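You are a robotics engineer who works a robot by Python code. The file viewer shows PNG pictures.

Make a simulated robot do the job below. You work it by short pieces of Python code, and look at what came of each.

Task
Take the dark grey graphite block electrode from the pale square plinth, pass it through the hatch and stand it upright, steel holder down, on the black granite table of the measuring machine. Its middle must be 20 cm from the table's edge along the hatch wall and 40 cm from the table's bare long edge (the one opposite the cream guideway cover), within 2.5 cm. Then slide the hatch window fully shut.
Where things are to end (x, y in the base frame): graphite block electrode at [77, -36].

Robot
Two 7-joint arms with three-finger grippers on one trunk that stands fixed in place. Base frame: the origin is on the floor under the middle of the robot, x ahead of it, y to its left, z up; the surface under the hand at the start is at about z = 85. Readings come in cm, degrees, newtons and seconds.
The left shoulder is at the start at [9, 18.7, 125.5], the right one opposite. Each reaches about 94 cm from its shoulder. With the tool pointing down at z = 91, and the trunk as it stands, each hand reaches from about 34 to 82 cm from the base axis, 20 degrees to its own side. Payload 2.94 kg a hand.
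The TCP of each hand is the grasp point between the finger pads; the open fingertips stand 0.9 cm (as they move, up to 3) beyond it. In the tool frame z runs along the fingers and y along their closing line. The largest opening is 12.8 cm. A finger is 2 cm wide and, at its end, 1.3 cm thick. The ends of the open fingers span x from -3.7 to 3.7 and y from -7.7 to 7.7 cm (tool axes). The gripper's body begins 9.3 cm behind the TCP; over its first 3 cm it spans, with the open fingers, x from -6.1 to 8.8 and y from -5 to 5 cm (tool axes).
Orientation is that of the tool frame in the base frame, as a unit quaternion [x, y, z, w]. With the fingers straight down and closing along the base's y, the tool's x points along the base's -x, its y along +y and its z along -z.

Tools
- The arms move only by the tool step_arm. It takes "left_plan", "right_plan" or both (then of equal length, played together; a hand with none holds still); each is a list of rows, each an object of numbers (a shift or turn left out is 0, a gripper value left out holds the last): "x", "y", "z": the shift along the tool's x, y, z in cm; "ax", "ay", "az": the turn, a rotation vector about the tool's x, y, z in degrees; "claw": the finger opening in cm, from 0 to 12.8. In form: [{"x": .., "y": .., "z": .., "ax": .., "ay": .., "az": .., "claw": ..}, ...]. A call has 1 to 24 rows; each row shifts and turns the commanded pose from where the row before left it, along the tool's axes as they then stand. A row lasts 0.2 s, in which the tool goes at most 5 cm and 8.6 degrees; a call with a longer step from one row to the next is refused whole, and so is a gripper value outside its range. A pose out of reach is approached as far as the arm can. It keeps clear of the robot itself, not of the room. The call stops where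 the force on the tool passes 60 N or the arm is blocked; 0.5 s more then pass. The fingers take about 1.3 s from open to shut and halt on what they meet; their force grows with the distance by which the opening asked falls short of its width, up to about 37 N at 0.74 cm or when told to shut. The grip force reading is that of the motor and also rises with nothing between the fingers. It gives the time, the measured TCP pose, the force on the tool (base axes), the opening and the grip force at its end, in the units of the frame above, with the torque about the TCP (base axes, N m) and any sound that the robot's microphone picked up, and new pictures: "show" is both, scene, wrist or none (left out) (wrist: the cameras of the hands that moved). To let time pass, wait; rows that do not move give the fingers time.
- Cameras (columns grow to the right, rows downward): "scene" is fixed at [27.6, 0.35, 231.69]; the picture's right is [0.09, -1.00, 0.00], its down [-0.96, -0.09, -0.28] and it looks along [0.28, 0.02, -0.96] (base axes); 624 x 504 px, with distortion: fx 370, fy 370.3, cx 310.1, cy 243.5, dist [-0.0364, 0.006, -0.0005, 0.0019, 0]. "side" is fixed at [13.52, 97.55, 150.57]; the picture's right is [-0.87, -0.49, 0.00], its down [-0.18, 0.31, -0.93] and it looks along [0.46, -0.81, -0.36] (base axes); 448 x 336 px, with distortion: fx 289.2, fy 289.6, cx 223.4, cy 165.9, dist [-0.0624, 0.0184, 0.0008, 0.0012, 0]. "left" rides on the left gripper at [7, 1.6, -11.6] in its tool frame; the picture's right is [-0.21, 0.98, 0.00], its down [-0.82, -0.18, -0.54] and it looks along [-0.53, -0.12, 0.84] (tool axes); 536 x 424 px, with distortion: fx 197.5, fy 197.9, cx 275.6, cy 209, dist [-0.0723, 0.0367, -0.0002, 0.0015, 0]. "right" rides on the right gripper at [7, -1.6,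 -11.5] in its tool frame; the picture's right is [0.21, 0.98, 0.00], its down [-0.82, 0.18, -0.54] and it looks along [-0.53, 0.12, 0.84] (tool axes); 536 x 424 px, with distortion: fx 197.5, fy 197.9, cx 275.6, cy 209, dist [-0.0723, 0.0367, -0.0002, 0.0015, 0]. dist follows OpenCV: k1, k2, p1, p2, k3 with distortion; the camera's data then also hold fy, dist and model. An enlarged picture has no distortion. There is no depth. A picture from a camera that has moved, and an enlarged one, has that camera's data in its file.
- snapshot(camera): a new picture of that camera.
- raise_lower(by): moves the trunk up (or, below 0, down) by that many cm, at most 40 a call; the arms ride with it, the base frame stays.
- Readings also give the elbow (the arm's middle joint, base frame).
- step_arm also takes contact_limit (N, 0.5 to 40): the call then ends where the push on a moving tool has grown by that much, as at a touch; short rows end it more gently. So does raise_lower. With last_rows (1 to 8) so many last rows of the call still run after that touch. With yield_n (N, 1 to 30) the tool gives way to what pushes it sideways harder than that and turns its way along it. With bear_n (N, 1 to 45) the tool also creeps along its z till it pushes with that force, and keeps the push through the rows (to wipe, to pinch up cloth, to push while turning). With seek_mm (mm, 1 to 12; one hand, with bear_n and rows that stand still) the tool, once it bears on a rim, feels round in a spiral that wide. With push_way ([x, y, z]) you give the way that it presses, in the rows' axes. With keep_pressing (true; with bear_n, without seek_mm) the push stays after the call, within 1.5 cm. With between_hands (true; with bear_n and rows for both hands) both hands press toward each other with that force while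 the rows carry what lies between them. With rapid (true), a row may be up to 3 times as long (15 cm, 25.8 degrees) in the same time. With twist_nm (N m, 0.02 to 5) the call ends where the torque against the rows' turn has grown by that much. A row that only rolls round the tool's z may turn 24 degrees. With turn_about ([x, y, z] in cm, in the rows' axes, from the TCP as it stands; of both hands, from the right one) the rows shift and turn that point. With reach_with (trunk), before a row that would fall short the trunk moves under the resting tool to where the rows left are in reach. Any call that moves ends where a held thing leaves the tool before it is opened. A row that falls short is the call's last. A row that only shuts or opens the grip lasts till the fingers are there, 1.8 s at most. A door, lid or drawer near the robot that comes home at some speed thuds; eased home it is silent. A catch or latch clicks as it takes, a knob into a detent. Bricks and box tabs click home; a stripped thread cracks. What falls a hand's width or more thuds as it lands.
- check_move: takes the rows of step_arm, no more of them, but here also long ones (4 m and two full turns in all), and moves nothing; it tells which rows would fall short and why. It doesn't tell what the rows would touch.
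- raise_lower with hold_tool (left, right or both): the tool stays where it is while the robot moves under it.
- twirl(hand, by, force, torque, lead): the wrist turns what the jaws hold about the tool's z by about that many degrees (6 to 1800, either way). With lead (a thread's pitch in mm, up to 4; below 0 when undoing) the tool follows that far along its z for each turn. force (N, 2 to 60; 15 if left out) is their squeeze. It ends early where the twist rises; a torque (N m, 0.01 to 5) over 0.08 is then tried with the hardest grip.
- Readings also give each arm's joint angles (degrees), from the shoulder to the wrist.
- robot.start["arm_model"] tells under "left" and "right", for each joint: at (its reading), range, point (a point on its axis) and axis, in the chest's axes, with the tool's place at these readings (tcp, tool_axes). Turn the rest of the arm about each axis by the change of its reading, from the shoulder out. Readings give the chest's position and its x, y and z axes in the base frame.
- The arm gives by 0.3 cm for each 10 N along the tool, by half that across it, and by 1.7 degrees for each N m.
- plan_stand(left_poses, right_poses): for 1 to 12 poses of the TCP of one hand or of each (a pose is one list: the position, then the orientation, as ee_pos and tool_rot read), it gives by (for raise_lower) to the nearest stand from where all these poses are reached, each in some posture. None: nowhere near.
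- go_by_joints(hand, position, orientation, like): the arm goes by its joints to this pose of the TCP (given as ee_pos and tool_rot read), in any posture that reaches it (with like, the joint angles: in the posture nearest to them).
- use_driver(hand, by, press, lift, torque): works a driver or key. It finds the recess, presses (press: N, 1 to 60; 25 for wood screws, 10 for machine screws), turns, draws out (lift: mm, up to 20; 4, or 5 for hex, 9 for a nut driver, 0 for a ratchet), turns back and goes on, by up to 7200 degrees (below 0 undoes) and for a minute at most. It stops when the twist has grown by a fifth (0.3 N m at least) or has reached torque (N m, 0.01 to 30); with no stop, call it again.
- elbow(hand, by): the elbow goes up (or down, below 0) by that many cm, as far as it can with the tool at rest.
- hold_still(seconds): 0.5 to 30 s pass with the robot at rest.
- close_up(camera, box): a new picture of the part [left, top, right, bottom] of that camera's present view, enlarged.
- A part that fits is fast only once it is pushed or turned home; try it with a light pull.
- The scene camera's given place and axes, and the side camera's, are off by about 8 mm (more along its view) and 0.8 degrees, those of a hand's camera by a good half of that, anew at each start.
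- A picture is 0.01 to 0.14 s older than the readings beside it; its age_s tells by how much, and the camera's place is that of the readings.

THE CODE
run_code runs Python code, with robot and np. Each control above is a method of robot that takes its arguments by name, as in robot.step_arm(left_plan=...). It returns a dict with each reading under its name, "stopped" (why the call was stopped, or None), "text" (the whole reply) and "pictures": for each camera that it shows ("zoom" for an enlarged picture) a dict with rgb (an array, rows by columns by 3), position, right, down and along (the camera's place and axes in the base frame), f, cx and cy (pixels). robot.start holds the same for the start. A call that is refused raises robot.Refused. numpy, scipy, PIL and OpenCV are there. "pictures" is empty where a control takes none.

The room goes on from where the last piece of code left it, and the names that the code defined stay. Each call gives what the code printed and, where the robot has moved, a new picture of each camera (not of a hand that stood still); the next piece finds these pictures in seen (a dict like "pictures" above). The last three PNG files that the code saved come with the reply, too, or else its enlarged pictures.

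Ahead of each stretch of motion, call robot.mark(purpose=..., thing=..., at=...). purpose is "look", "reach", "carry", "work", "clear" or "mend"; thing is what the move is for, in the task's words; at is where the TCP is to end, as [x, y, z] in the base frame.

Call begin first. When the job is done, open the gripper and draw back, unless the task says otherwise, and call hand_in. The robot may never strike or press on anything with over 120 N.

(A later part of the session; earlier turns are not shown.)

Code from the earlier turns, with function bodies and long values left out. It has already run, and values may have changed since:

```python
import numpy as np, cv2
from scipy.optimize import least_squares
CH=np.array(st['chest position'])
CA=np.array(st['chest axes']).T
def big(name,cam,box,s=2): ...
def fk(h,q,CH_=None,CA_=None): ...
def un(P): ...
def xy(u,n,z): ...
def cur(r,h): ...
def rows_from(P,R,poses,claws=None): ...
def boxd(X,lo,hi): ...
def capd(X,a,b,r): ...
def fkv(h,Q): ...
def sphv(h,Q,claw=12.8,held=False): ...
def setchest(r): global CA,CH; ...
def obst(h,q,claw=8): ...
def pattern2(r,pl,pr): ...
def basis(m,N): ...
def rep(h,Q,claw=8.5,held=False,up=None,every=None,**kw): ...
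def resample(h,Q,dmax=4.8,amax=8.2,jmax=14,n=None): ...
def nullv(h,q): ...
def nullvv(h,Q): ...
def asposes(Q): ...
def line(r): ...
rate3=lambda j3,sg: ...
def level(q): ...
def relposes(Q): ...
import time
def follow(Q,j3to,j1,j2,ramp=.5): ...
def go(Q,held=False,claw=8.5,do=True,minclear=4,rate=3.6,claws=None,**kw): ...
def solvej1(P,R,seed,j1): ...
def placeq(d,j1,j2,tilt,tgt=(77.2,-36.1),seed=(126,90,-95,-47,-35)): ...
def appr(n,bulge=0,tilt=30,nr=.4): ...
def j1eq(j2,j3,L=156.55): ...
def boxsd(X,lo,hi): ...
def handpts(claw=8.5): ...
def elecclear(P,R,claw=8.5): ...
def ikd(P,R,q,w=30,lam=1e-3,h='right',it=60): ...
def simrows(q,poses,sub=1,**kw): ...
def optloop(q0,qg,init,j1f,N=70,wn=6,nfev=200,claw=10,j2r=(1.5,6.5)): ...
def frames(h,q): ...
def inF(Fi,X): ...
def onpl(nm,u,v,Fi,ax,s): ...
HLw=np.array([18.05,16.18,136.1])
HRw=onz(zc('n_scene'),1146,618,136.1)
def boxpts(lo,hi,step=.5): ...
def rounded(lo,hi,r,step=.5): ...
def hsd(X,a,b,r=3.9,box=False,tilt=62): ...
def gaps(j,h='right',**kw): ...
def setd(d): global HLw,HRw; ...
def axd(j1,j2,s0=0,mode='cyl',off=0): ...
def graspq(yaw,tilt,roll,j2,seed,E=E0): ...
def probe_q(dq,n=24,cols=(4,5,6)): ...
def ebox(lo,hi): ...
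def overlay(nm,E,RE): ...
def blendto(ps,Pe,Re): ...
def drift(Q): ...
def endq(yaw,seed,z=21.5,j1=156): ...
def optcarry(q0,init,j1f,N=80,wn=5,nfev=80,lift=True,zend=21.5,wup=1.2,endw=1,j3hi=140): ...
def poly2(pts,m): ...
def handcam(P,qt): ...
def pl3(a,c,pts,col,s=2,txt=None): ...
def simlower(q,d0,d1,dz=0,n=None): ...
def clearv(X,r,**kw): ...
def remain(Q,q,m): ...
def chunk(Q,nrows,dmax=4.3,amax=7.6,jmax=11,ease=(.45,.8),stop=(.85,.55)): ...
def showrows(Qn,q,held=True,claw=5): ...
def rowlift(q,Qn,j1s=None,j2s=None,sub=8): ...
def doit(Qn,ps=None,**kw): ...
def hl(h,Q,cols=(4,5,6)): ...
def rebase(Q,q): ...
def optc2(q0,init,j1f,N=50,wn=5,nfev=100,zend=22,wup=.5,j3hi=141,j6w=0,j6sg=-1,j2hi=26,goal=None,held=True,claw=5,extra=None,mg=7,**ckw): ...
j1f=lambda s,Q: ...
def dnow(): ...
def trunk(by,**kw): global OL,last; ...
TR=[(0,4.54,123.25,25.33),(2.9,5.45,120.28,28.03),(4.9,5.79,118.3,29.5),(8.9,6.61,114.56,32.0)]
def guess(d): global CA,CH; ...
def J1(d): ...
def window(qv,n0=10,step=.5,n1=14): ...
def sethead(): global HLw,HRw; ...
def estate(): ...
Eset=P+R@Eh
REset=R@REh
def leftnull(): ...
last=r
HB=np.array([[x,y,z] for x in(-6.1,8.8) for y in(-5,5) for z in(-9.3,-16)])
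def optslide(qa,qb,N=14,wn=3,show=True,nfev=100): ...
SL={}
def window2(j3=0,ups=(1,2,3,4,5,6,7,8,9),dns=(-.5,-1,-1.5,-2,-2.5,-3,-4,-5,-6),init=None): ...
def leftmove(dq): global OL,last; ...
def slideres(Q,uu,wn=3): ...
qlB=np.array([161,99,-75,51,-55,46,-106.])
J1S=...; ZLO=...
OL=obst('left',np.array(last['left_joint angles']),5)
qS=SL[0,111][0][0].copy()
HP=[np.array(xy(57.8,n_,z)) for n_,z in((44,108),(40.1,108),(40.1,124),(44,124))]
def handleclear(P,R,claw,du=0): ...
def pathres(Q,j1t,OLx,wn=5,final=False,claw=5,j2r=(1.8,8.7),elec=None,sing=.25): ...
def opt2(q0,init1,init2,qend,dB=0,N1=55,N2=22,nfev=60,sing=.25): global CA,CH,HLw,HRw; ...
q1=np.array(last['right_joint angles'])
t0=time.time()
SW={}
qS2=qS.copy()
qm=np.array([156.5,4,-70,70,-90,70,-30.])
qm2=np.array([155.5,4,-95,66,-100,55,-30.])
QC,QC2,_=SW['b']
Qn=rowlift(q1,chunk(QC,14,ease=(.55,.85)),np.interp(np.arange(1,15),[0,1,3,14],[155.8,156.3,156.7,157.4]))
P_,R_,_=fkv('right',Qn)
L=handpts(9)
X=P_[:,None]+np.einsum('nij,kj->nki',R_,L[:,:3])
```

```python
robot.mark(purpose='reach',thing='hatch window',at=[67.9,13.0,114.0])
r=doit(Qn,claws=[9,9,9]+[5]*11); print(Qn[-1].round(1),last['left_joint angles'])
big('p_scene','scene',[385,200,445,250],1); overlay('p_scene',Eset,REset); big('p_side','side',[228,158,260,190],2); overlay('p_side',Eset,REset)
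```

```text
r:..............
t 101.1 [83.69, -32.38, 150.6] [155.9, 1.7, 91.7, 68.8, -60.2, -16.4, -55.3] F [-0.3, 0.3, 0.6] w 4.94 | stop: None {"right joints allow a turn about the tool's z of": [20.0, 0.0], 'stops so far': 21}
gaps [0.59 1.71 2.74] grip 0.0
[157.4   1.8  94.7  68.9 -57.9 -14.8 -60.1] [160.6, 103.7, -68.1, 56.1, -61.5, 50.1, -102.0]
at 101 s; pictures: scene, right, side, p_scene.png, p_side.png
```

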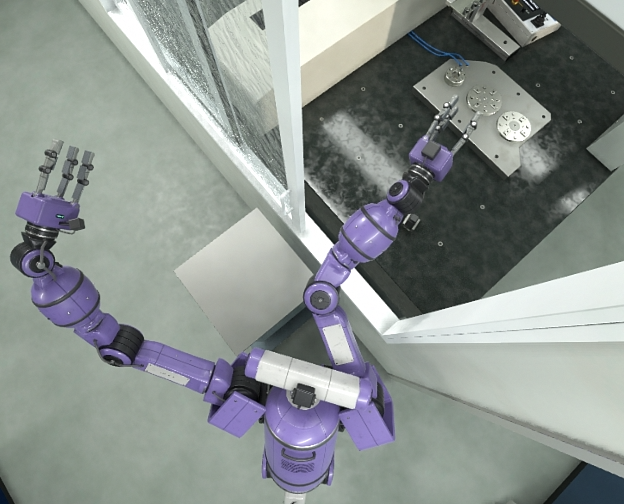

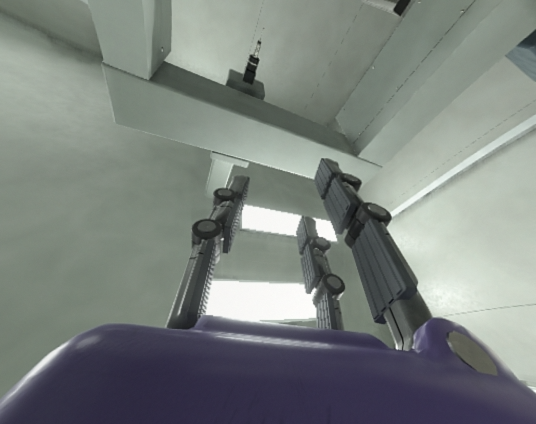

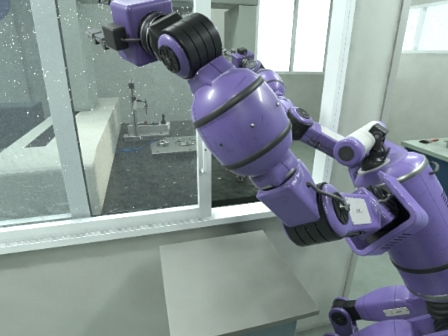

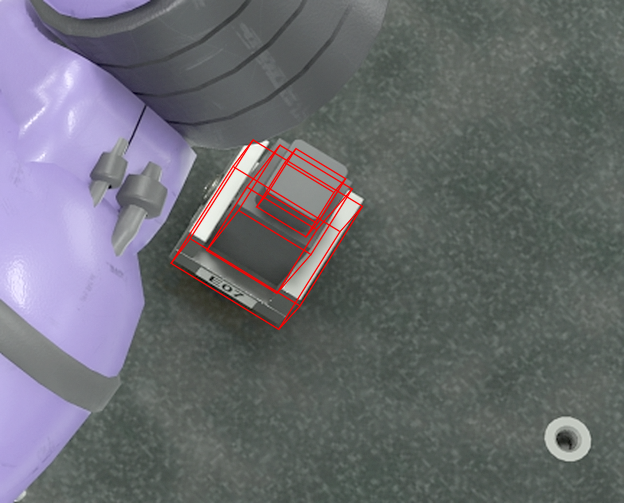

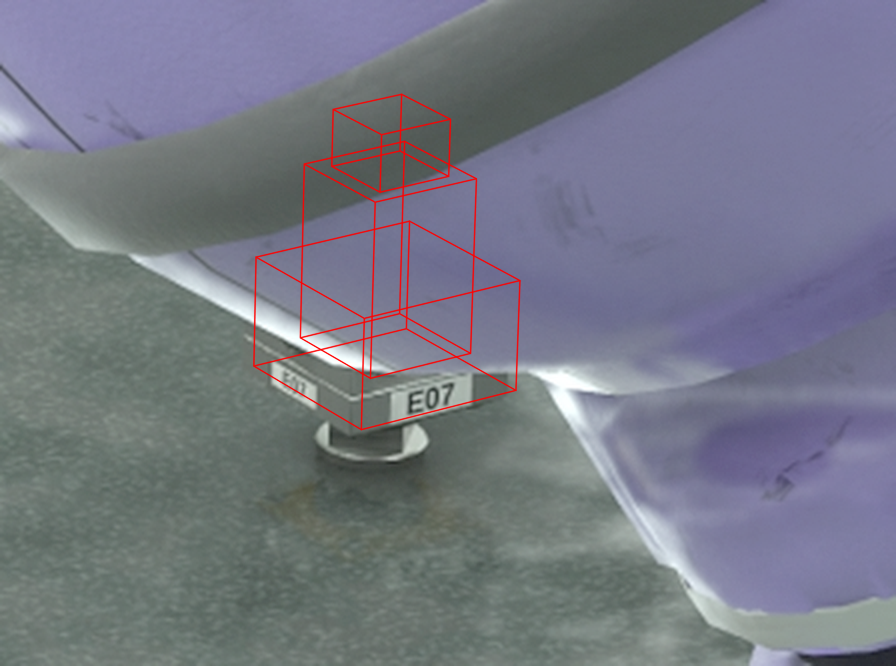

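```python
q1=np.array(last['right_joint angles'])
QC,QC2,c=opt2(q1,remain(QC,q1,8),QC2[np.linspace(0,299,6).astype(int)[:-1]],qS2,sing=.03,N1=42)
Qn=rowlift(q1,chunk(QC,16,ease=(.55,.85)),np.interp(np.arange(1,17),[0,1,3,16],[155.9,156.4,156.8,157.0])); showrows(Qn,q1,False,5)
X,r_,_,_=sphv('right',Qn,5); D=clearv(X,r_,other=OL,skip=('head','lintel'))
if min(v.min() for v in D.values())>6: r=doit(Qn); print(Qn[-1].round(1),last['left_joint angles'])
```

```text
cost 29.7
len 143.0 turn 221 {'other': (6.9, 14)}
    [156.   2.  92.  69. -60. -16. -55.] [ 84. -32. 151.] [ 0.82 -0.5   0.27]  {}
    [157.   2.  78.  63. -50. -15. -63.] [ 78. -26. 164.] [ 0.75 -0.4   0.52]  {}
    [157.   2.  63.  57. -45.  -5. -66.] [ 71. -17. 175.] [ 0.56 -0.29  0.78]  {}
    [157.   2.  48.  51. -44.   9. -63.] [ 61.  -6. 182.] [ 0.26 -0.13  0.96]  {}
    [157.   4.  32.  48. -47.  18. -58.] [ 51.   4. 185.] [-0.01  0.11  0.99]  {}
    [157.   6.  15.  48. -53.  24. -52.] [ 43.  15. 184.] [-0.19  0.38  0.9 ]  {}
    [157.   8.   1.  48. -59.  33. -46.] [ 38.  26. 178.] [-0.31  0.65  0.69]  {}
    [157.   9. -11.  48. -65.  45. -43.] [ 36.  35. 168.] [-0.34  0.86  0.37]  {}
    [157.   9. -23.  48. -70.  56. -42.] [ 37.  41. 157.] [-0.29  0.96 -0.01]  {}
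    [157.   9. -35.  50. -77.  66. -41.] [ 40.  44. 144.] [-0.12  0.92 -0.38]  {}
    [157.   6. -48.  53. -86.  72. -40.] [ 43.  47. 131.] [ 0.11  0.75 -0.65]  {}
len 58.0 turn 116 {'sash': (2.0, 18), 'handle': (1.0, 16)}
    [156.   9. -65.  48. -64.  63. -48.] [ 43.  47. 144.] [ 0.11  0.75 -0.65]  {}
    [155.   9. -76.  54. -71.  66. -45.] [ 47.  44. 135.] [ 0.3   0.54 -0.78]  {}
    [156.   8. -87.  61. -79.  69. -41.] [ 51.  40. 127.] [ 0.48  0.3  -0.82]  {}
    [156.   6. -98.  67. -86.  73. -39.] [ 55.  34. 120.] [ 0.64  0.04 -0.77]  {}
    [ 155.    3. -109.   74.  -94.   78.  -37.] [ 59.  27. 115.] [ 0.77 -0.19 -0.61]  {}
    [ 156.    2. -121.   81. -101.   82.  -37.] [ 62.  19. 113.] [ 0.85 -0.35 -0.39]  {'handle': 6.7}
    [ 155.    3. -134.   87. -112.   81.  -39.] [ 68.  13. 114.] [ 0.92 -0.35 -0.15]  {'sash': 2.0, 'handle': 1.0}
1 [156.4   1.8  89.7  68.1 -58.4 -16.7 -56.7] [ 82.7 -31.5 153. ] low 149.7 gap [0.63 1.61 2.56] {}
2 [156.6   1.8  86.6  66.9 -55.9 -16.7 -58.8] [ 81.7 -30.1 156. ] low 153.0 gap [0.65 1.56 2.36] {}
3 [156.9   1.8  82.9  65.4 -53.3 -16.2 -61.1] [ 80.3 -28.4 159.7] low 156.9 gap [0.67 1.51 2.08] {}
4 [156.9   1.8  79.1  63.9 -51.  -15.1 -63. ] [ 78.8 -26.4 163. ] low 160.6 gap [0.67 1.5  1.86] {}
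5 [156.9   1.8  75.3  62.2 -49.  -13.4 -64.6] [ 77.1 -24.3 166.3] low 164.2 gap [0.68 1.49 1.65] {}
6 [157.    1.8  71.4  60.5 -47.4 -11.1 -65.8] [ 75.2 -22.  169.5] low 167.7 gap [0.68 1.49 1.47] {}
7 [157.    1.7  67.6  58.8 -45.9  -8.3 -66.6] [ 73.  -19.6 172.4] low 170.9 gap [0.68 1.48 1.31] {}
8 [157.    1.8  63.8  57.  -44.7  -5.  -66.9] [ 70.7 -17.1 175.1] low 174.0 gap [0.68 1.49 1.18] {}
9 [156.9   1.8  59.8  55.3 -43.6  -1.4 -66.8] [ 68.2 -14.5 177.4] low 176.8 gap [0.68 1.5  1.08] {}
10 [156.9   2.   55.7  53.6 -42.7   2.3 -66.4] [ 65.6 -11.7 179.5] low 179.3 gap [0.67 1.51 0.99] {}
11 [156.8   2.2  51.5  52.1 -42.2   6.  -65.6] [ 62.9  -8.9 181.3] low 181.5 gap [0.66 1.52 0.93] {}
12 [156.7   2.5  47.1  50.7 -42.    9.5 -64.5] [ 60.   -6.  182.7] low 183.4 gap [0.66 1.53 0.88] {}
13 [156.7   2.8  42.5  49.6 -42.3  12.6 -63.1] [ 57.1  -3.  183.8] low 184.9 gap [0.66 1.54 0.86] {}
14 [156.7   3.3  37.6  48.8 -43.   15.2 -61.5] [ 54.2   0.1 184.6] low 186.1 gap [0.66 1.54 0.86] {}
15 [156.7   3.8  33.2  48.3 -44.   17.  -60. ] [ 51.8   2.8 185.1] low 186.9 gap [0.66 1.53 0.88] {}
16 [156.7   4.1  30.3  48.1 -44.7  18.  -58.9] [ 50.3   4.6 185.2] low 187.3 gap [0.66 1.53 0.91] {}
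r:................
t 104.9 [50.36, 4.71, 185.28] [157.2, 3.9, 31.7, 47.7, -48.0, 18.8, -56.9] F [0.2, -0.4, -0.6] w 4.94 | stop: None {"right joints allow a turn about the tool's z of": [50.0, -70.0], 'stops so far': 21}
gaps [0.7  1.44 0.78] grip 0.1
[157.    3.6  31.6  48.2 -47.2  18.4 -57.7] [160.6, 103.7, -68.0, 56.0, -61.5, 50.1, -102.0]
at 105 s; pictures: scene, right, side
```

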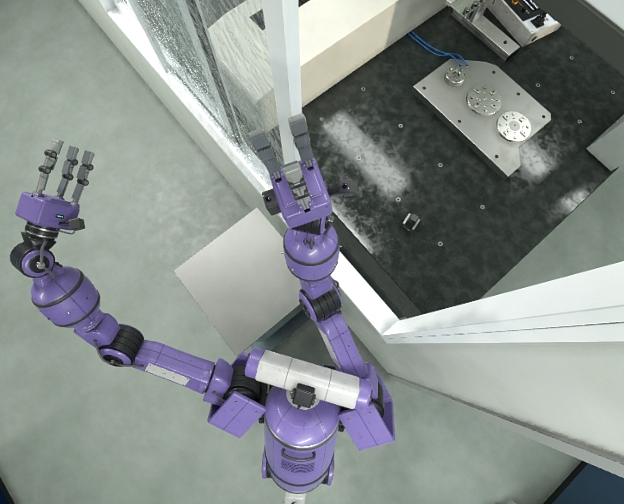

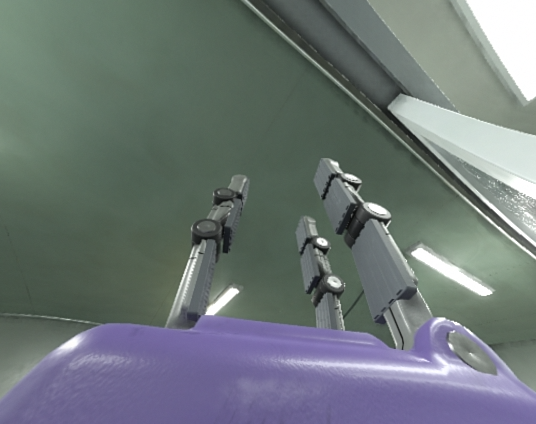

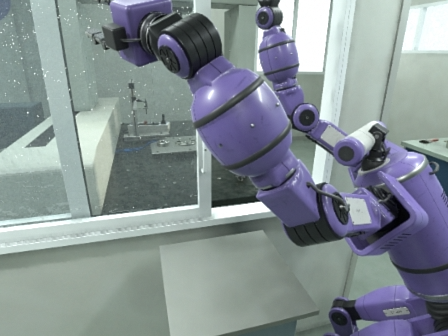

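```python
_pathres=pathres
def pathres(Q,j1t,OLx,**kw):
    res,P,R=_pathres(Q,j1t,OLx,j2r=(1.8,7.5),**kw)
    if 'elec' in kw: res.append(np.r_[max(0,Q[-1,2]+66)*2])
    return res,P,R
q1=np.array(last['right_joint angles'])
QC,QC2,c=opt2(q1,remain(QC,q1,7),QC2[np.linspace(40,299,6).astype(int)[:-1]],qS2,sing=.03,N1=32)
Qn=chunk(QC,24,ease=(.55,.85),dmax=4.6,amax=8); Qn=rowlift(q1,Qn,np.full(len(Qn),157.1)); showrows(Qn,q1,False,5); print(pattern2(last,None,relposes(Qn)))
```

```text
cost 17.7
len 95.0 turn 163 {'other': (6.8, 14)}
    [157.   4.  32.  48. -48.  19. -57.] [ 50.   5. 185.] [-0.02  0.12  0.99]  {}
    [157.   5.  19.  48. -52.  21. -50.] [ 45.  13. 184.] [-0.13  0.31  0.94]  {}
    [157.   6.   7.  48. -55.  25. -43.] [ 41.  21. 181.] [-0.22  0.5   0.84]  {}
    [157.   7.  -3.  48. -59.  31. -39.] [ 38.  29. 176.] [-0.29  0.69  0.67]  {}
    [157.   7. -11.  48. -62.  40. -35.] [ 36.  35. 169.] [-0.34  0.83  0.44]  {}
    [157.   8. -19.  48. -65.  49. -34.] [ 35.  40. 161.] [-0.35  0.92  0.17]  {}
    [157.   7. -27.  48. -68.  58. -33.] [ 36.  43. 153.] [-0.3   0.95 -0.11]  {}
    [157.   8. -35.  48. -73.  65. -33.] [ 39.  45. 144.] [-0.18  0.92 -0.36]  {'other': 7.0}
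    [157.   7. -44.  49. -79.  70. -32.] [ 43.  46. 135.] [-0.    0.82 -0.57]  {}
    [157.   7. -55.  52. -87.  73. -32.] [ 47.  45. 127.] [ 0.22  0.66 -0.72]  {}
    [157.   4. -66.  54. -96.  76. -31.] [ 52.  44. 119.] [ 0.44  0.46 -0.78]  {}
len 43.0 turn 95 {'sash': (2.0, 18), 'handle': (1.0, 16)}
    [156.   4. -80.  48. -77.  67. -37.] [ 52.  44. 133.] [ 0.43  0.46 -0.78]  {}
    [155.   4. -89.  55. -83.  69. -34.] [ 54.  40. 127.] [ 0.57  0.26 -0.78]  {}
    [156.   3. -98.  62. -90.  73. -32.] [ 57.  36. 121.] [ 0.69  0.05 -0.72]  {}
    [ 156.    2. -108.   70.  -95.   76.  -31.] [ 59.  30. 117.] [ 0.79 -0.13 -0.6 ]  {}
    [ 155.    2. -117.   77. -100.   80.  -32.] [ 62.  24. 114.] [ 0.85 -0.27 -0.45]  {}
    [ 156.    2. -125.   83. -105.   82.  -34.] [ 64.  17. 113.] [ 0.88 -0.37 -0.29]  {'handle': 4.0}
    [ 155.    3. -134.   87. -112.   81.  -39.] [ 68.  13. 114.] [ 0.92 -0.35 -0.15]  {'sash': 2.0, 'handle': 1.0}
1 [157.1   4.   28.6  47.9 -48.8  19.1 -55.1] [ 48.9   6.6 185.3] low 187.5 gap [0.69 1.46 0.84] {}
2 [157.1   4.3  23.7  48.  -50.1  19.8 -52.3] [ 46.6   9.9 185.1] low 187.0 gap [0.69 1.46 0.93] {}
3 [157.1   4.8  17.9  48.1 -51.7  21.1 -49.2] [ 44.2  13.7 184.4] low 185.9 gap [0.69 1.46 1.08] {}
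4 [157.1   5.4  12.3  48.1 -53.5  22.8 -46.1] [ 42.   17.5 183.2] low 184.3 gap [0.69 1.46 1.26] {}
5 [157.1   6.    6.9  48.  -55.2  25.  -43.3] [ 40.3  21.3 181.4] low 182.1 gap [0.69 1.45 1.47] {}
6 [157.1   6.5   1.8  48.  -57.   27.8 -40.8] [ 38.7  25.  179.2] low 179.4 gap [0.69 1.45 1.69] {}
7 [157.1   7.   -2.8  48.  -58.6  31.2 -38.7] [ 37.5  28.5 176.6] low 176.2 gap [0.69 1.45 1.6 ] {}
8 [157.1   7.3  -7.2  48.  -60.2  34.9 -37. ] [ 36.5  31.7 173.5] low 172.7 gap [0.69 1.44 1.4 ] {}
9 [157.1   7.5 -11.2  48.1 -61.7  38.9 -35.7] [ 35.8  34.6 170.1] low 168.8 gap [0.7  1.44 1.23] {}
10 [157.1   7.7 -15.   48.1 -63.   43.2 -34.7] [ 35.2  37.2 166.4] low 164.7 gap [0.7  1.44 1.09] {}
11 [157.2   7.7 -18.6  48.1 -64.3  47.6 -34. ] [ 35.   39.4 162.5] low 160.3 gap [0.7  1.44 0.98] {}
12 [157.2   7.7 -22.2  48.1 -65.7  52.  -33.6] [ 35.1  41.3 158.4] low 155.8 gap [0.7  1.43 0.89] {}
13 [157.2   7.7 -25.9  48.1 -67.2  56.2 -33.3] [ 35.6  42.8 154.2] low 151.3 gap [0.7  1.43 0.82] {}
14 [157.2   7.7 -29.8  48.  -69.1  60.  -33.1] [ 36.7  44.  149.9] low 146.8 gap [0.7  1.43 0.77] {}
15 [157.2   7.7 -33.8  48.  -71.4  63.4 -32.9] [ 38.2  44.9 145.8] low 142.5 gap [0.7  1.43 0.73] {'other': 7.1}
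16 [157.2   7.7 -37.9  48.1 -73.9  66.2 -32.8] [ 40.   45.4 141.8] low 138.0 gap [0.7  1.42 0.71] {'other': 6.7}
17 [157.2   7.6 -42.2  48.5 -76.8  68.5 -32.5] [ 41.9  45.7 137.9] low 133.8 gap [0.7  1.42 0.72] {}
18 [157.2   7.5 -46.5  49.4 -80.   70.4 -32.2] [ 43.8  45.7 134.2] low 129.8 gap [0.71 1.42 0.76] {}
19 [157.3   7.2 -50.9  50.5 -83.4  71.9 -31.9] [ 45.6  45.6 130.7] low 126.0 gap [0.71 1.41 0.82] {}
20 [157.3   6.6 -55.4  51.7 -86.9  73.1 -31.5] [ 47.4  45.4 127.3] low 122.4 gap [0.71 1.41 0.92] {}
21 [157.3   5.9 -60.   52.9 -90.4  74.3 -31.3] [ 49.1  45.1 124. ] low 119.0 gap [0.71 1.41 1.04] {}
22 [157.3   4.9 -63.9  53.6 -93.3  75.4 -31.1] [ 50.6  44.7 121.3] low 116.3 gap [0.71 1.41 1.16] {}
23 [157.3   4.2 -66.4  53.8 -95.2  76.1 -31. ] [ 51.5  44.3 119.6] low 114.6 gap [0.71 1.41 1.26] {}
r:.......................
at 105 s; pictures: scene, side
```

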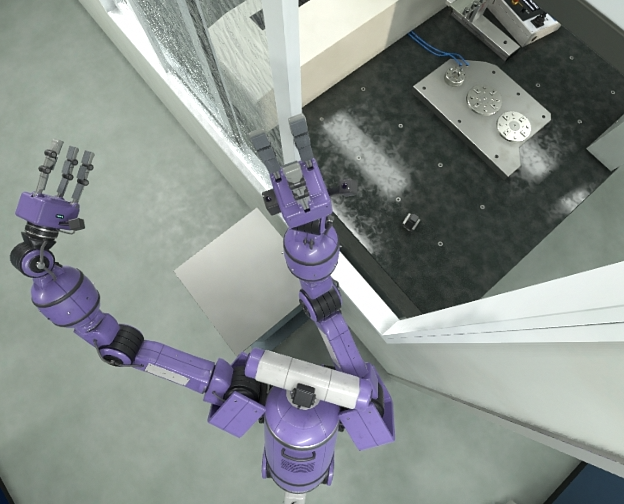

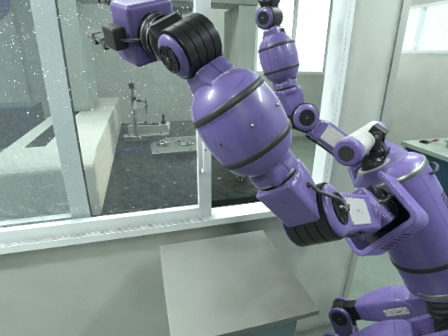

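```python
r=doit(Qn); print(Qn[-1].round(1),last['left_joint angles']); leftnull()
```

```text
r:.......................
t 110.6 [51.34, 44.43, 119.47] [158.0, 4.6, -68.2, 54.1, -93.0, 74.8, -30.9] F [0.0, 0.0, -0.8] w 4.94 | stop: None {"right joints allow a turn about the tool's z of": [180.0, -140.0], 'stops so far': 21}
gaps [0.77 1.26 1.13] grip 0.1
[157.1   4.1 -66.   53.8 -95.7  76.3 -31.1] [160.3, 103.8, -68.1, 56.2, -61.4, 49.9, -102.0]
[ 160.3  103.8  -68.1   56.2  -61.4   49.9 -102. ] 0.0
[ 161.6  103.9  -69.6   56.2  -61.1   49.7 -102.1] 0.05
[ 162.8  103.9  -71.1   56.3  -60.8   49.6 -102.2] 0.09
[ 164.1  104.   -72.6   56.3  -60.5   49.5 -102.3] 0.13
[ 165.3  104.   -74.2   56.3  -60.3   49.3 -102.4] 0.18
[ 166.6  104.1  -75.7   56.3  -60.    49.2 -102.5] 0.22
[ 167.9  104.1  -77.2   56.4  -59.7   49.  -102.6] 0.27
[ 169.2  104.1  -78.7   56.4  -59.5   48.9 -102.7] 0.31
[ 170.4  104.2  -80.2   56.4  -59.2   48.8 -102.8] 0.35
at 111 s; pictures: scene, right, side
```

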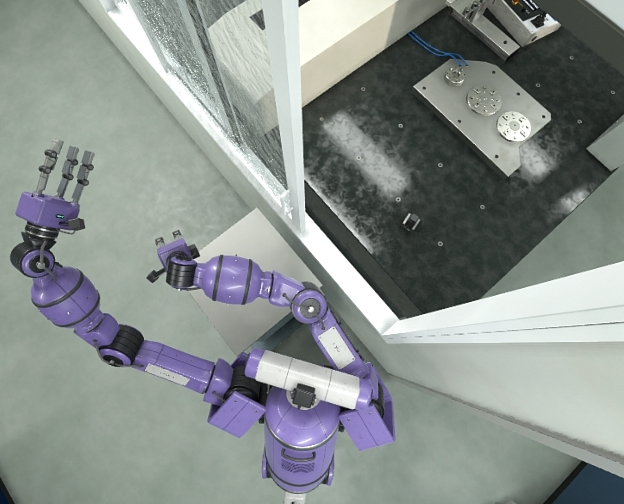

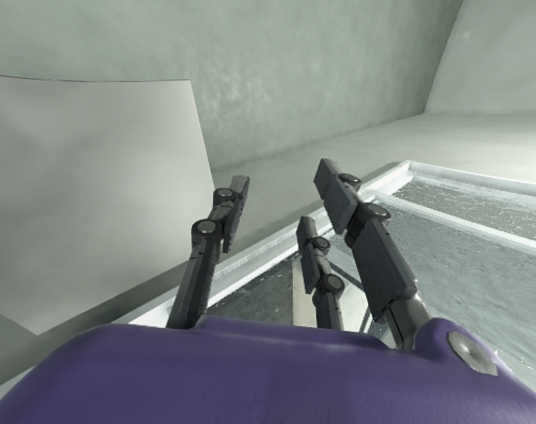

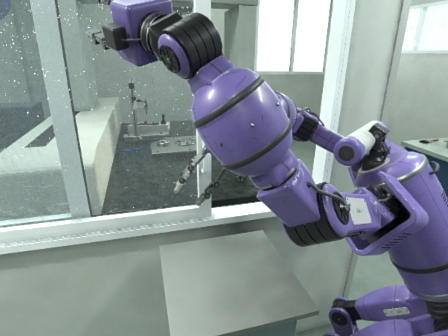

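```python
def leftroom(to=167):
    global last,OL
    q=np.array(last['left_joint angles']); z0=fk('left',q)[2][3][2]
    while q[0]<to: q=q+.5*nullv('left',q)
    by=round(float(.5+fk('left',q)[2][3][2]-z0),2)
    r=robot.elbow(hand='left',by=by); last=r; setchest(r); sethead(); OL=obst('left',np.array(r['left_joint angles']),5); print('elbow',by,r['stopped'],r['left_joint angles']); return r
leftroom()
if last['left_joint angles'][0]>163: r=trunk(7)
```

```text
elbow 0.75 None [168.7, 104.0, -77.7, 56.2, -59.8, 49.2, -102.7]
t 113.0 [51.48, 44.35, 126.32] [156.8, 4.6, -71.8, 51.6, -88.0, 71.9, -33.2] F [0.9, 1.2, -0.1] w 4.94 | stop: None {'stops so far': 21}
  d 6.6 chest [6.1, 0.03, 116.53] pitch 30.7 gaps [0.83 1.12 1.14] left [167.4, 102.0, -83.7, 53.3, -54.9, 47.6, -105.6] [60.91, 56.97, 163.87]
at 113 s; pictures: scene, right, left, side
```

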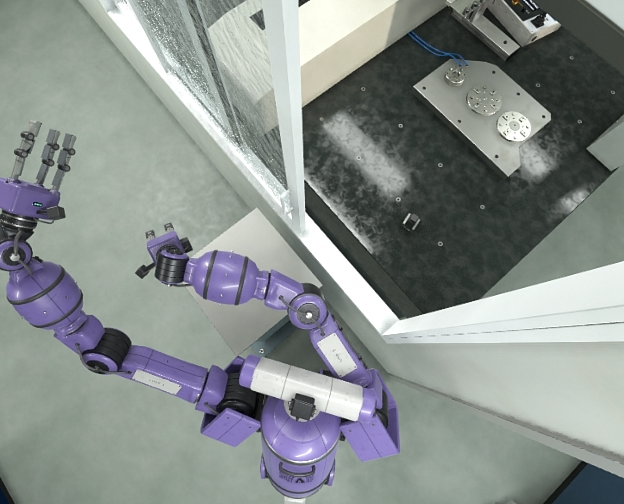

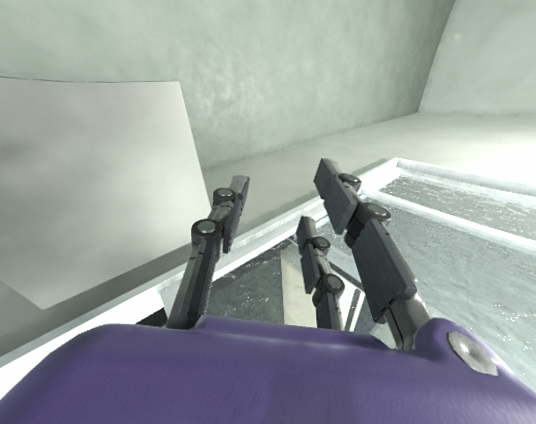

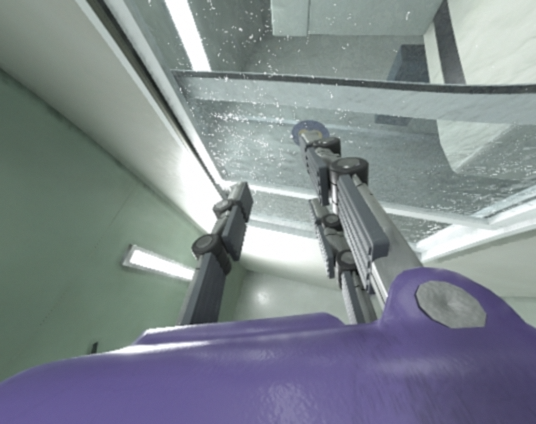

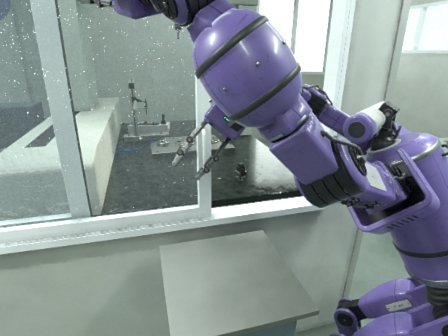

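```python
r=trunk(6.9); TR.append((dnow(),CH[0],CH[2],np.degrees(np.arcsin(CA[0,2]))))
```

```text
t 114.5 [51.3, 44.63, 131.25] [156.6, 4.4, -76.9, 49.4, -81.0, 68.7, -35.3] F [0.0, 0.4, 1.1] w 4.94 | stop: None {'right hand out of reach, approached as far as the arm can': "row 1 (row 1: the arm would meet the robot's body; short by 2.4 cm and 0.0 degrees)", 'stops so far': 21}
  d 2.1 chest [5.21, -0.11, 121.15] pitch 27.4 gaps [0.96 0.8  0.99] left [162.8, 100.7, -85.3, 51.7, -50.9, 46.3, -107.8] [61.05, 57.09, 168.43]
at 115 s; pictures: scene, right, left, side
```

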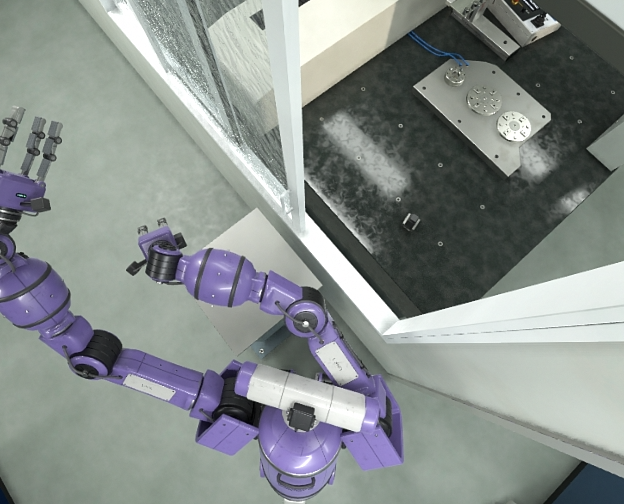

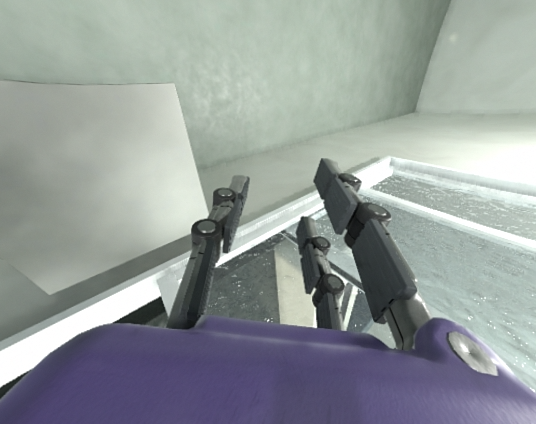

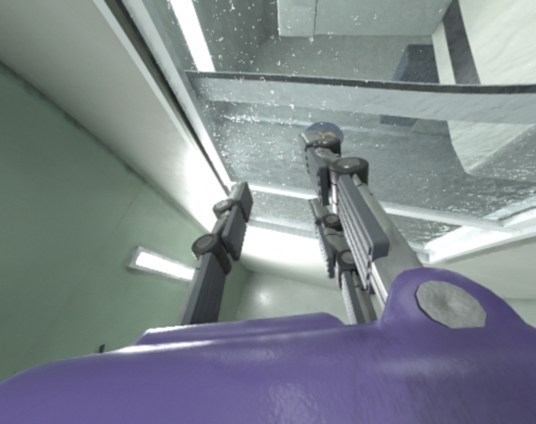

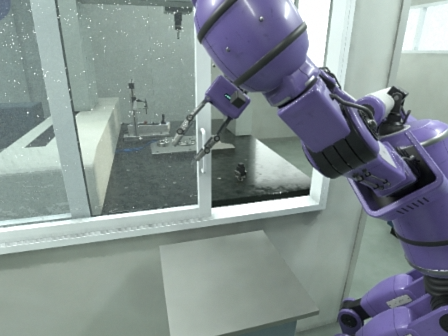

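```python
setchest(last); sethead(); OL=obst('left',np.array(last['left_joint angles']),5)
def slideres(Q,uu,wn=3):
    X,r,P,R=sphv('right',Q,2); B=un(P+R[:,:,2]*1.5); U=un(X)
    D=clearv(X,r,other=OL,skip=('head','lintel','sash','handle','jamb','sill','table'))
    body=un(P[:,None]+np.einsum('nij,kj->nki',R,HB))[...,1].max(1); zn=un(R[:,:,2]); dev=np.degrees(np.arctan2(-zn[:,0],zn[:,1]))
    zlo=np.interp(np.abs(dev),[18,28],[ZLO,112.8])
    res=[(B[:,0]-uu)*5,(B[:,1]-40.1)*5,np.maximum(B[:,2]-118,0)*3,np.maximum(zlo-B[:,2],0)*5,R[:,2,1]*60,np.maximum(np.abs(R[:,2,2])-.25,0)*40,R[:,2,2]*1,np.maximum(np.abs(dev)-32,0)*.5,dev*.01]
    res+=[np.maximum(body-38.5,0)*2,np.maximum((U[:,:8,1]+r[:8]).max(1)-38,0)*2]+[np.maximum(6-v.min(1),0)*1.5 for v in D.values()]
    res+=[(Q[:,0]-J1S)*3,np.maximum(Q[:,1]-8,0),np.maximum(1.5-Q[:,1],0),np.maximum(np.abs(Q[:,5])-110,0),np.maximum(np.abs(Q[:,2])-141,0),np.maximum(Q[:,3]-139.5,0),np.maximum(np.abs(Q[:,6])-150,0),np.maximum(np.abs(Q[:,4])-150,0)]
    if len(Q)>2: res+=[(nullvv('right',(Q[1:]+Q[:-1])/2)*np.diff(Q,axis=0)).sum(1)*wn,(np.diff(Q,2,axis=0)/5).ravel(),np.diff(B[:,2])*.3]
    return np.concatenate(res),B,dev,D,R
ini=SL[0,111][0].copy(); ini[:,4]-=180; ini[:,5]*=-1
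for ZLO,J1S in ((109,155.8),(110,155.8),(110,156.3),(111,156.3)):
    print(ZLO,J1S,end=' '); SL[ZLO,J1S]=optslide(ini,None,nfev=60)
big('h_side','side',[180,120,230,180],2); big('h_right','right',[0,0,536,424],1)
```

```text
109 155.8 cost 0.9 {'plinth': 19.4, 'torso': 9.6, 'other': 9.5}
   [ 156.    2. -133.   86. -113.   86.  -39.] [ 57.8  40.1 112.1] dev -22 tilt -5 roll -0 drift 0.0 xz -1.0
   [ 156.    2. -131.   95.  -99.  101.  -28.] [ 46.1  40.1 110. ] dev -5 tilt -4 roll 0 drift 0.0 xz -1.0
   [ 156.    5. -131.  107.  -86.  109.  -14.] [ 34.4  40.1 109.2] dev 9 tilt -2 roll 0 drift 0.0 xz -1.0
   [ 156.    7. -132.  121.  -74.  110.    3.] [ 22.6  40.1 109. ] dev 18 tilt 0 roll 0 drift -0.0 xz -1.0
   [ 156.    7. -136.  136.  -62.  109.   18.] [ 10.9  40.1 112. ] dev 26 tilt 9 roll -0 drift -0.0 xz -1.0
   [ 156.    8. -138.  140.  -58.  107.   22.] [  7.   40.1 113.2] dev 30 tilt 11 roll 0 drift -0.0 xz -1.0
110 155.8 cost 6.8 {'plinth': 20.0, 'torso': 9.7, 'other': 9.2}
   [ 156.    6. -130.   87. -112.   83.  -42.] [ 57.8  40.1 111.3] dev -23 tilt -12 roll -0 drift 0.0 xz -1.0
   [ 156.    2. -132.   95. -100.  101.  -28.] [ 46.1  40.1 110.1] dev -6 tilt -3 roll 0 drift 0.0 xz -1.0
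   [ 156.    5. -131.  106.  -85.  110.  -15.] [ 34.4  40.1 110. ] dev 10 tilt -1 roll 0 drift 0.0 xz -1.0
   [ 156.    7. -132.  121.  -74.  112.    2.] [ 22.6  40.1 109.9] dev 18 tilt 2 roll 0 drift 0.0 xz -1.0
   [ 156.    7. -136.  136.  -62.  109.   19.] [ 10.9  40.1 112. ] dev 25 tilt 9 roll -0 drift -0.0 xz -1.0
   [ 156.    8. -138.  140.  -58.  107.   22.] [  7.   40.1 113.4] dev 30 tilt 12 roll 0 drift -0.0 xz -1.0
110 156.3 cost 3.8 {'plinth': 19.9, 'torso': 9.6, 'other': 9.2}
   [ 156.    6. -130.   87. -112.   82.  -42.] [ 57.8  40.1 111.4] dev -23 tilt -12 roll -0 drift 0.0 xz -1.0
   [ 156.    2. -132.   96. -100.  100.  -28.] [ 46.1  40.1 110. ] dev -6 tilt -3 roll 0 drift 0.0 xz -1.0
   [ 156.    4. -132.  106.  -85.  110.  -14.] [ 34.4  40.1 110. ] dev 9 tilt -0 roll 0 drift 0.0 xz -1.0
   [ 156.    7. -133.  121.  -73.  111.    2.] [ 22.6  40.1 109.9] dev 18 tilt 3 roll 0 drift 0.0 xz -1.0
   [ 156.    7. -136.  136.  -62.  108.   18.] [ 10.9  40.1 112. ] dev 25 tilt 9 roll -0 drift -0.0 xz -1.0
   [ 156.    8. -138.  140.  -58.  106.   21.] [  7.   40.1 113.2] dev 31 tilt 11 roll 0 drift -0.0 xz -1.0
111 156.3 cost 18.0 {'plinth': 20.7, 'torso': 9.5, 'other': 9.0}
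   [ 156.    5. -131.   87. -113.   84.  -41.] [ 57.8  40.1 112. ] dev -23 tilt -9 roll -0 drift 0.0 xz -1.0
   [ 156.    2. -132.   95. -100.  103.  -28.] [ 46.1  40.1 111.1] dev -5 tilt -1 roll 0 drift 0.0 xz -1.0
   [ 157.    5. -130.  105.  -84.  111.  -16.] [ 34.4  40.2 110.9] dev 12 tilt -1 roll 0 drift 0.0 xz -1.0
   [ 157.    7. -133.  121.  -73.  113.    2.] [ 22.6  40.2 110.8] dev 18 tilt 4 roll -0 drift -0.0 xz -1.0
   [ 156.    7. -136.  137.  -63.  109.   19.] [ 10.9  40.1 112.3] dev 24 tilt 10 roll -0 drift -0.1 xz -1.0
   [ 156.    8. -138.  140.  -58.  107.   21.] [  7.   40.1 113.6] dev 30 tilt 12 roll 0 drift -0.1 xz -1.0
at 115 s; pictures: h_side.png, h_right.png
```

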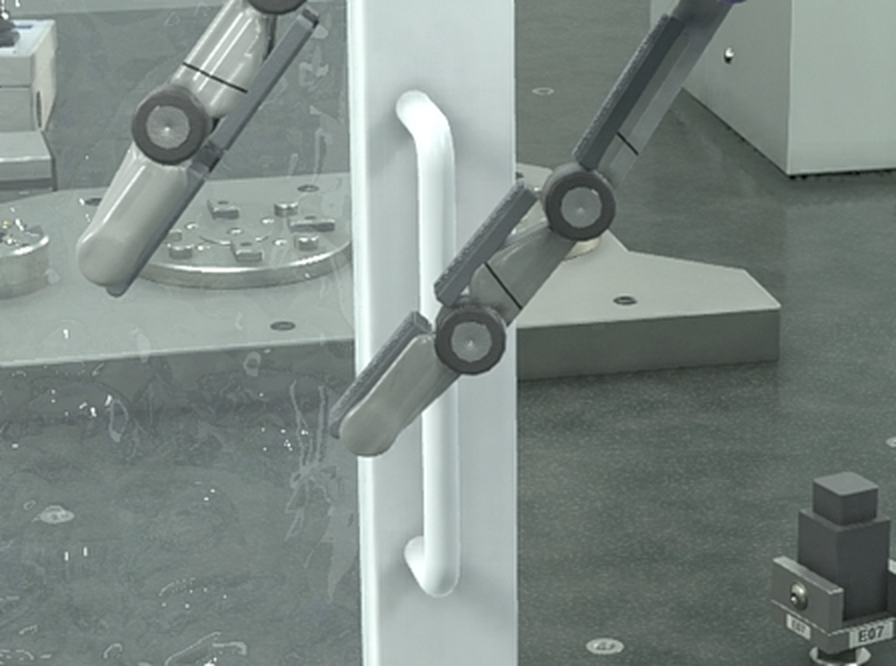

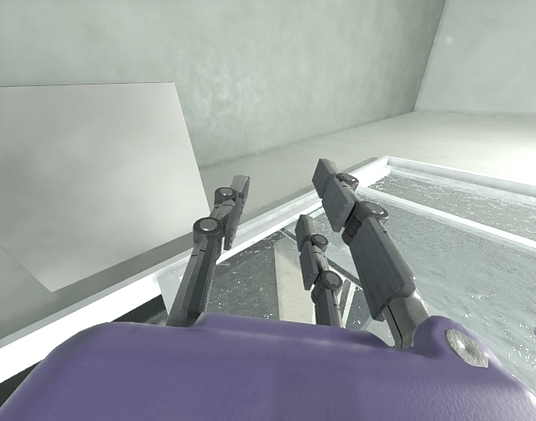

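```python
ZB=108.4; NB=40.1; DB=1.5
def slideres(Q,uu,wn=3):
    X,r,P,R=sphv('right',Q,2); B=un(P+R[:,:,2]*DB); U=un(X)
    D=clearv(X,r,other=OL,skip=('head','lintel','sash','handle','jamb','sill','table'))
    body=un(P[:,None]+np.einsum('nij,kj->nki',R,HB))[...,1].max(1); zn=un(R[:,:,2]); dev=np.degrees(np.arctan2(-zn[:,0],zn[:,1]))
    res=[(B[:,0]-uu)*10,(B[:,1]-NB)*10,(B[:,2]-ZB)*8,R[:,2,1]*40,np.maximum(np.abs(R[:,2,2])-.17,0)*40,R[:,2,2]*1,np.maximum(np.abs(dev)-32,0)*.5,np.maximum(-dev-22,0)*.5,dev*.01]
    res+=[np.maximum(body-38.5,0)*2,np.maximum((U[:,:8,1]+r[:8]).max(1)-38,0)*2]+[np.maximum(6-v.min(1),0)*1.5 for v in D.values()]
    res+=[(Q[:,0]-J1S)*3,np.maximum(Q[:,1]-8,0),np.maximum(2-Q[:,1],0),np.maximum(np.abs(Q[:,5])-108,0),np.maximum(np.abs(Q[:,2])-140,0),np.maximum(Q[:,3]-139.5,0),np.maximum(np.abs(Q[:,6])-150,0),np.maximum(np.abs(Q[:,4])-150,0)]
    if len(Q)>2: res+=[(nullvv('right',(Q[1:]+Q[:-1])/2)*np.diff(Q,axis=0)).sum(1)*wn,(np.diff(np.diff(Q,axis=0)/np.abs(np.diff(uu))[:,None],axis=0)*.8).ravel()]
    return np.concatenate(res),B,dev,D,R
J1S=156.0; QS,_=optslide(ini,None,nfev=60); qS2=QS[0].copy()
def optapp(q0,init,qend,j1t,N=24):
    m=len(init); B=basis(m+2,N); C=lambda x:np.vstack([q0,x.reshape(m,7),qend])
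    s=least_squares(lambda x:np.concatenate(pathres(B@C(x),j1t,OL,final=True)[0]),np.ravel(init),max_nfev=60,x_scale=20); return basis(m+2,400)@C(s.x),s.cost
q1=np.array(last['right_joint angles'])
QA,c=optapp(q1,np.linspace(q1,qS2,7)[1:-1],qS2,lambda s,Q:np.interp(s,[0,15],[156.6,156.0])); print(c,np.abs(drift(QA)).max())
P_,R_,_=fkv('right',QA); k=int(np.argmax(np.linalg.norm(P_-P_[-1],axis=1)<5.5))
Qn=chunk(QA[:k+1],24,ease=(.55,.85),stop=(.8,.45)); showrows(Qn,q1,False,5); print(pattern2(last,None,relposes(Qn)))
print(np.c_[un(P_+R_[:,:,2]*DB),np.array(handleclear(P_,R_,5)).T][k::8].round(1))
full=np.vstack([resample('right',QA,n=11)[1],QS[1:]]); print(pattern2(last,None,relposes(full)))
```

```text
cost 3.4 {'plinth': 19.1, 'torso': 9.5, 'other': 10.2}
   [ 156.    2. -135.   88. -113.   79.  -37.] [ 57.8  40.1 108.4] dev -25 tilt -11 roll -0 drift 0.0 xz -1.0
   [ 156.    2. -132.   91.  -93.   97.  -30.] [ 46.1  40.1 108.4] dev -1 tilt -10 roll 0 drift 0.1 xz -1.0
   [ 156.    4. -132.   99.  -77.  106.  -18.] [ 34.4  40.1 108.4] dev 18 tilt -7 roll -0 drift 0.1 xz -1.0
   [ 156.    6. -135.  113.  -66.  108.   -2.] [ 22.6  40.1 108.4] dev 28 tilt -1 roll -0 drift 0.1 xz -1.0
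   [ 156.    7. -137.  132.  -61.  101.   15.] [ 10.9  40.1 108.4] dev 30 tilt 2 roll -0 drift 0.1 xz -1.0
   [ 156.    8. -137.  139.  -61.   97.   20.] [  7.   40.1 108.4] dev 31 tilt 0 roll 0 drift 0.1 xz -1.0
9.476449546020316 0.09571663355583503
1 [156.5   4.  -79.8  52.1 -83.3  68.6 -31.9] [ 51.6  44.  129. ] low 124.0 gap [0.95 0.82 1.16] {}
2 [156.4   3.3 -84.2  56.1 -86.9  68.5 -27. ] [ 52.2  43.2 125.5] low 120.6 gap [0.94 0.85 1.44] {}
3 [156.2   2.6 -89.3  61.  -91.2  68.8 -21.8] [ 53.   41.8 121.6] low 116.9 gap [0.92 0.89 1.79] {}
4 [156.1   2.  -94.5  66.1 -95.4  69.5 -17.5] [ 53.9  39.8 117.9] low 113.2 gap [0.91 0.91 1.57] {}
5 [156.1   1.8 -99.5  71.2 -99.4  70.5 -14.5] [ 54.9  37.3 114.8] low 110.1 gap [0.9  0.92 1.3 ] {}
6 [ 156.1    1.8 -104.2   75.9 -102.9   71.7  -12.7] [ 55.9  34.6 112.4] low 107.7 gap [0.9  0.92 1.06] {}
7 [ 156.     1.8 -108.6   80.2 -106.1   73.   -12.2] [ 57.1  31.7 110.3] low 105.8 gap [0.9  0.92 0.87] {}
8 [ 156.     1.8 -112.9   83.8 -108.7   74.3  -12.6] [ 58.3  28.7 108.7] low 104.3 gap [0.9  0.93 0.71] {}
9 [ 156.     1.8 -117.1   86.8 -110.8   75.5  -14.2] [ 59.5  25.7 107.6] low 103.1 gap [0.89 0.94 0.58] {}
10 [ 155.9    1.8 -121.    89.  -112.2   76.7  -16.7] [ 60.8  22.7 106.8] low 102.5 gap [0.89 0.95 0.47] {}
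11 [ 156.     1.8 -124.7   90.5 -112.9   77.9  -20.2] [ 62.1  19.8 106.5] low 102.3 gap [0.89 0.94 0.37] {'handle': 6.8}
12 [ 156.     1.9 -127.5   91.1 -112.9   78.7  -23.7] [ 63.3  17.6 106.6] low 102.5 gap [0.89 0.94 0.31] {'handle': 4.7}
13 [ 156.     1.9 -129.1   91.1 -112.9   79.1  -25.9] [ 64.   16.5 106.8] low 102.7 gap [0.89 0.94 0.29] {'sash': 7.1, 'handle': 3.6}
r:.xxxxxxxxxx.x  meet the robot's body short by 3.3 cm and 5.0 degrees
[[ 57.6  34.9 106.4   3.3   6.2  45.7]
 [ 57.4  35.8 106.6   2.7   5.3  45.5]
 [ 57.4  36.6 106.8   2.2   4.5  45.4]
 [ 57.3  37.5 107.1   1.8   3.6  45.4]
 [ 57.4  38.3 107.5   1.5   2.8  45.4]
 [ 57.5  39.1 107.9   1.3   2.   45.5]
 [ 57.7  39.9 108.3   1.1   1.2  45.4]]
r:xxxxxxxxxxxxxxxxxxxxxxxx  meet the robot's body short by 3.8 cm and 6.0 degrees
at 115 s; pictures: scene, side
```

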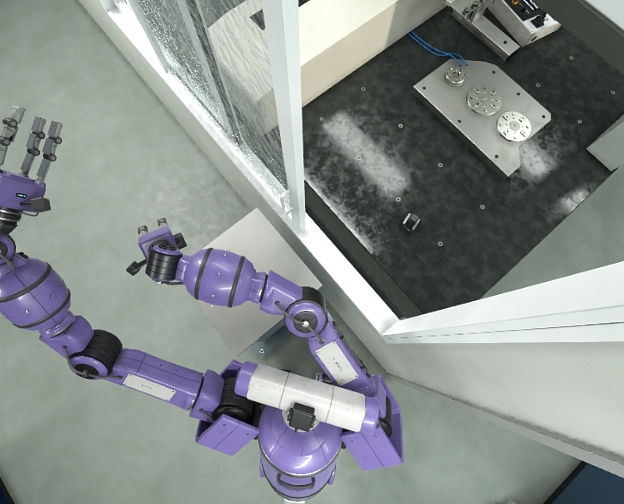

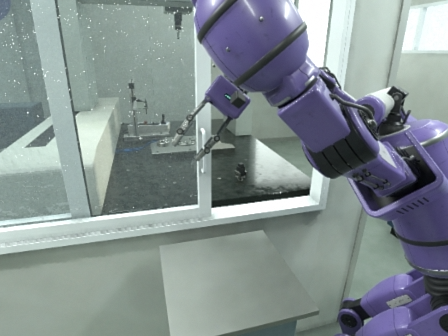

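```python
print(robot.check_move(right_plan=[{'x':0}]*3)['text'])
print(robot.check_move(right_plan=rows_from(*cur(last,'right'),relposes(Qn)))['text'])
print(fkv('right',q1)[0],last['right_ee_pos'],nullvv('right',q1[None]).round(2))
n=len(Qn)
for e in (153,154,154.5,155,155.5,156,156.5,157,157.5,158,159):
    print(e,pattern2(last,None,relposes(rowlift(q1,Qn,np.interp(np.arange(1,n+1),[0,4],[q1[0],e])))),'|',pattern2(last,None,relposes(rowlift(q1,Qn,np.interp(np.arange(1,n+1),[0,4],[q1[0],e]),np.full(n,4.4))))[:16])
```

```text
every row is in reach
right hand would fall short: row 2, 3, 4, 5, 6, 7, 8, 9, 10, 11, 13 (row 2: the arm would meet the robot's body; short by 3.3 cm and 5.0 degrees; another posture of the arm reaches the last pose; with reach_with the robot looks for a place from which the rows are in reach)
[[ 51.24  44.36 131.26]] [51.3, 44.63, 131.25] [[-0.28 -0.07  0.6  -0.   -0.67  0.32  0.05]]
153 r:xxxxxxxxxxxxx  meet the robot's body short by 2.8 cm and 3.0 degrees | r:xxxxxxxxxxxxx 
154 r:xxxxxxxxxxxxx  meet the robot's body short by 2.5 cm and 3.0 degrees | r:xxxxxxxxxxxxx 
154.5 r:xxxxxxxxxxxxx  meet the robot's body short by 2.3 cm and 3.0 degrees | r:xxxxxxxxxxxxx 
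155 r:xxxxxxxxxxxxx  meet the robot's body short by 2.1 cm and 3.0 degrees | r:xxxxxxxxxxxxx 
155.5 r:xxxxxxxxxxxxx  meet the robot's body short by 1.8 cm and 3.0 degrees | r:xxxxxxxxxxxxx 
156 r:xxxxxxxxxxxxx  meet the robot's body short by 1.0 cm and 2.0 degrees | r:xxxxxxxxxxxxx 
156.5 r:..xxxxxxxxx.x  meet the robot's body short by 3.5 cm and 6.0 degrees | r:..xxxxxxxxxxx 
157 r:............. | r:...xxxx...xxx 
157.5 r:...xxxx....xx  meet the robot's body short by 2.6 cm and 5.0 degrees | r:.xxxxxx..xxxx 
158 r:.xxxxxx..xxxx  meet the robot's body short by 2.1 cm and 4.0 degrees | r:.xxxxxx.xxxxx 
159 r:xxxxxxx.xxxxx  meet the robot's body short by 0.5 cm and 1.0 degrees | r:xxxxxxx.xxxxx
at 115 s; pictures: scene, side
```

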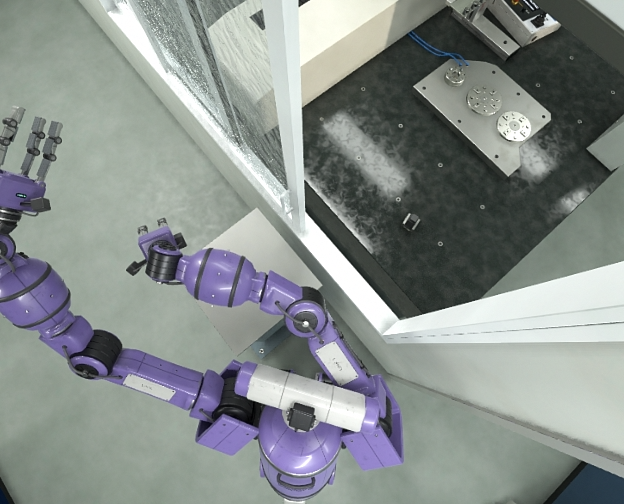

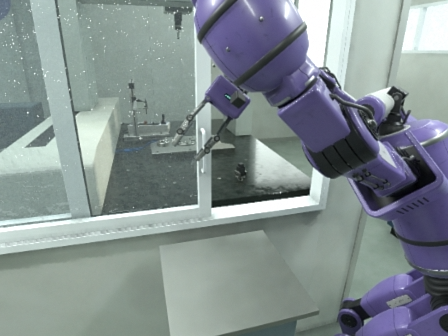

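```python
for e in (156.6,156.7,156.8,156.9,157,157.1,157.2):
    Qt=rowlift(q1,Qn,np.interp(np.arange(1,n+1),[0,4],[q1[0],e]))
    print(e,pattern2(last,None,relposes(Qt))[:16],simrows(q1,asposes(Qt))[:,0].round(1),gaps(Qt[-1]))
for e in (156.7,156.4,156,155.5):
    Qt=rowlift(q1,Qn,np.interp(np.arange(1,n+1),[0,4,7,13],[q1[0],157,157,e])); print('then',e,pattern2(last,None,relposes(Qt)))
```

```text
156.6 r:........x.xxx  [156.6 156.6 156.7 156.7 156.7 156.7 156.7 156.7 156.7 156.7 156.6 156.6
 156.6] [0.96 0.8  0.12]
156.7 r:............. [156.6 156.7 156.7 156.8 156.8 156.8 156.8 156.8 156.8 156.8 156.7 156.7
 156.7] [0.97 0.78 0.1 ]
156.8 r:............. [156.7 156.7 156.8 156.9 156.9 156.9 156.9 156.9 156.9 156.9 156.8 156.8
 156.8] [0.98 0.76 0.07]
156.9 r:............. [156.7 156.8 156.9 157.  157.  157.  157.  157.  157.  157.  156.9 156.9
 156.9] [0.99 0.74 0.05]
157 r:............. [156.7 156.8 157.  157.1 157.1 157.1 157.1 157.1 157.1 157.1 157.  157.
 157. ] [1.   0.72 0.02]
157.1 r:............. [156.7 156.9 157.  157.2 157.2 157.2 157.2 157.2 157.2 157.2 157.1 157.1
 157.1] [ 1.01  0.69 -0.  ]
157.2 r:............. [156.8 156.9 157.1 157.3 157.3 157.3 157.3 157.3 157.3 157.3 157.2 157.2
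 157.2] [ 1.02  0.67 -0.03]
then 156.7 r:.............
then 156.4 r:...........xx  meet the robot's body short by 0.8 cm and 2.0 degrees
then 156 r:.........xxxx  meet the robot's body short by 2.3 cm and 5.0 degrees
then 155.5 r:........xxxxx  meet the robot's body short by 1.8 cm and 4.0 degrees
at 115 s; pictures: scene, side
```

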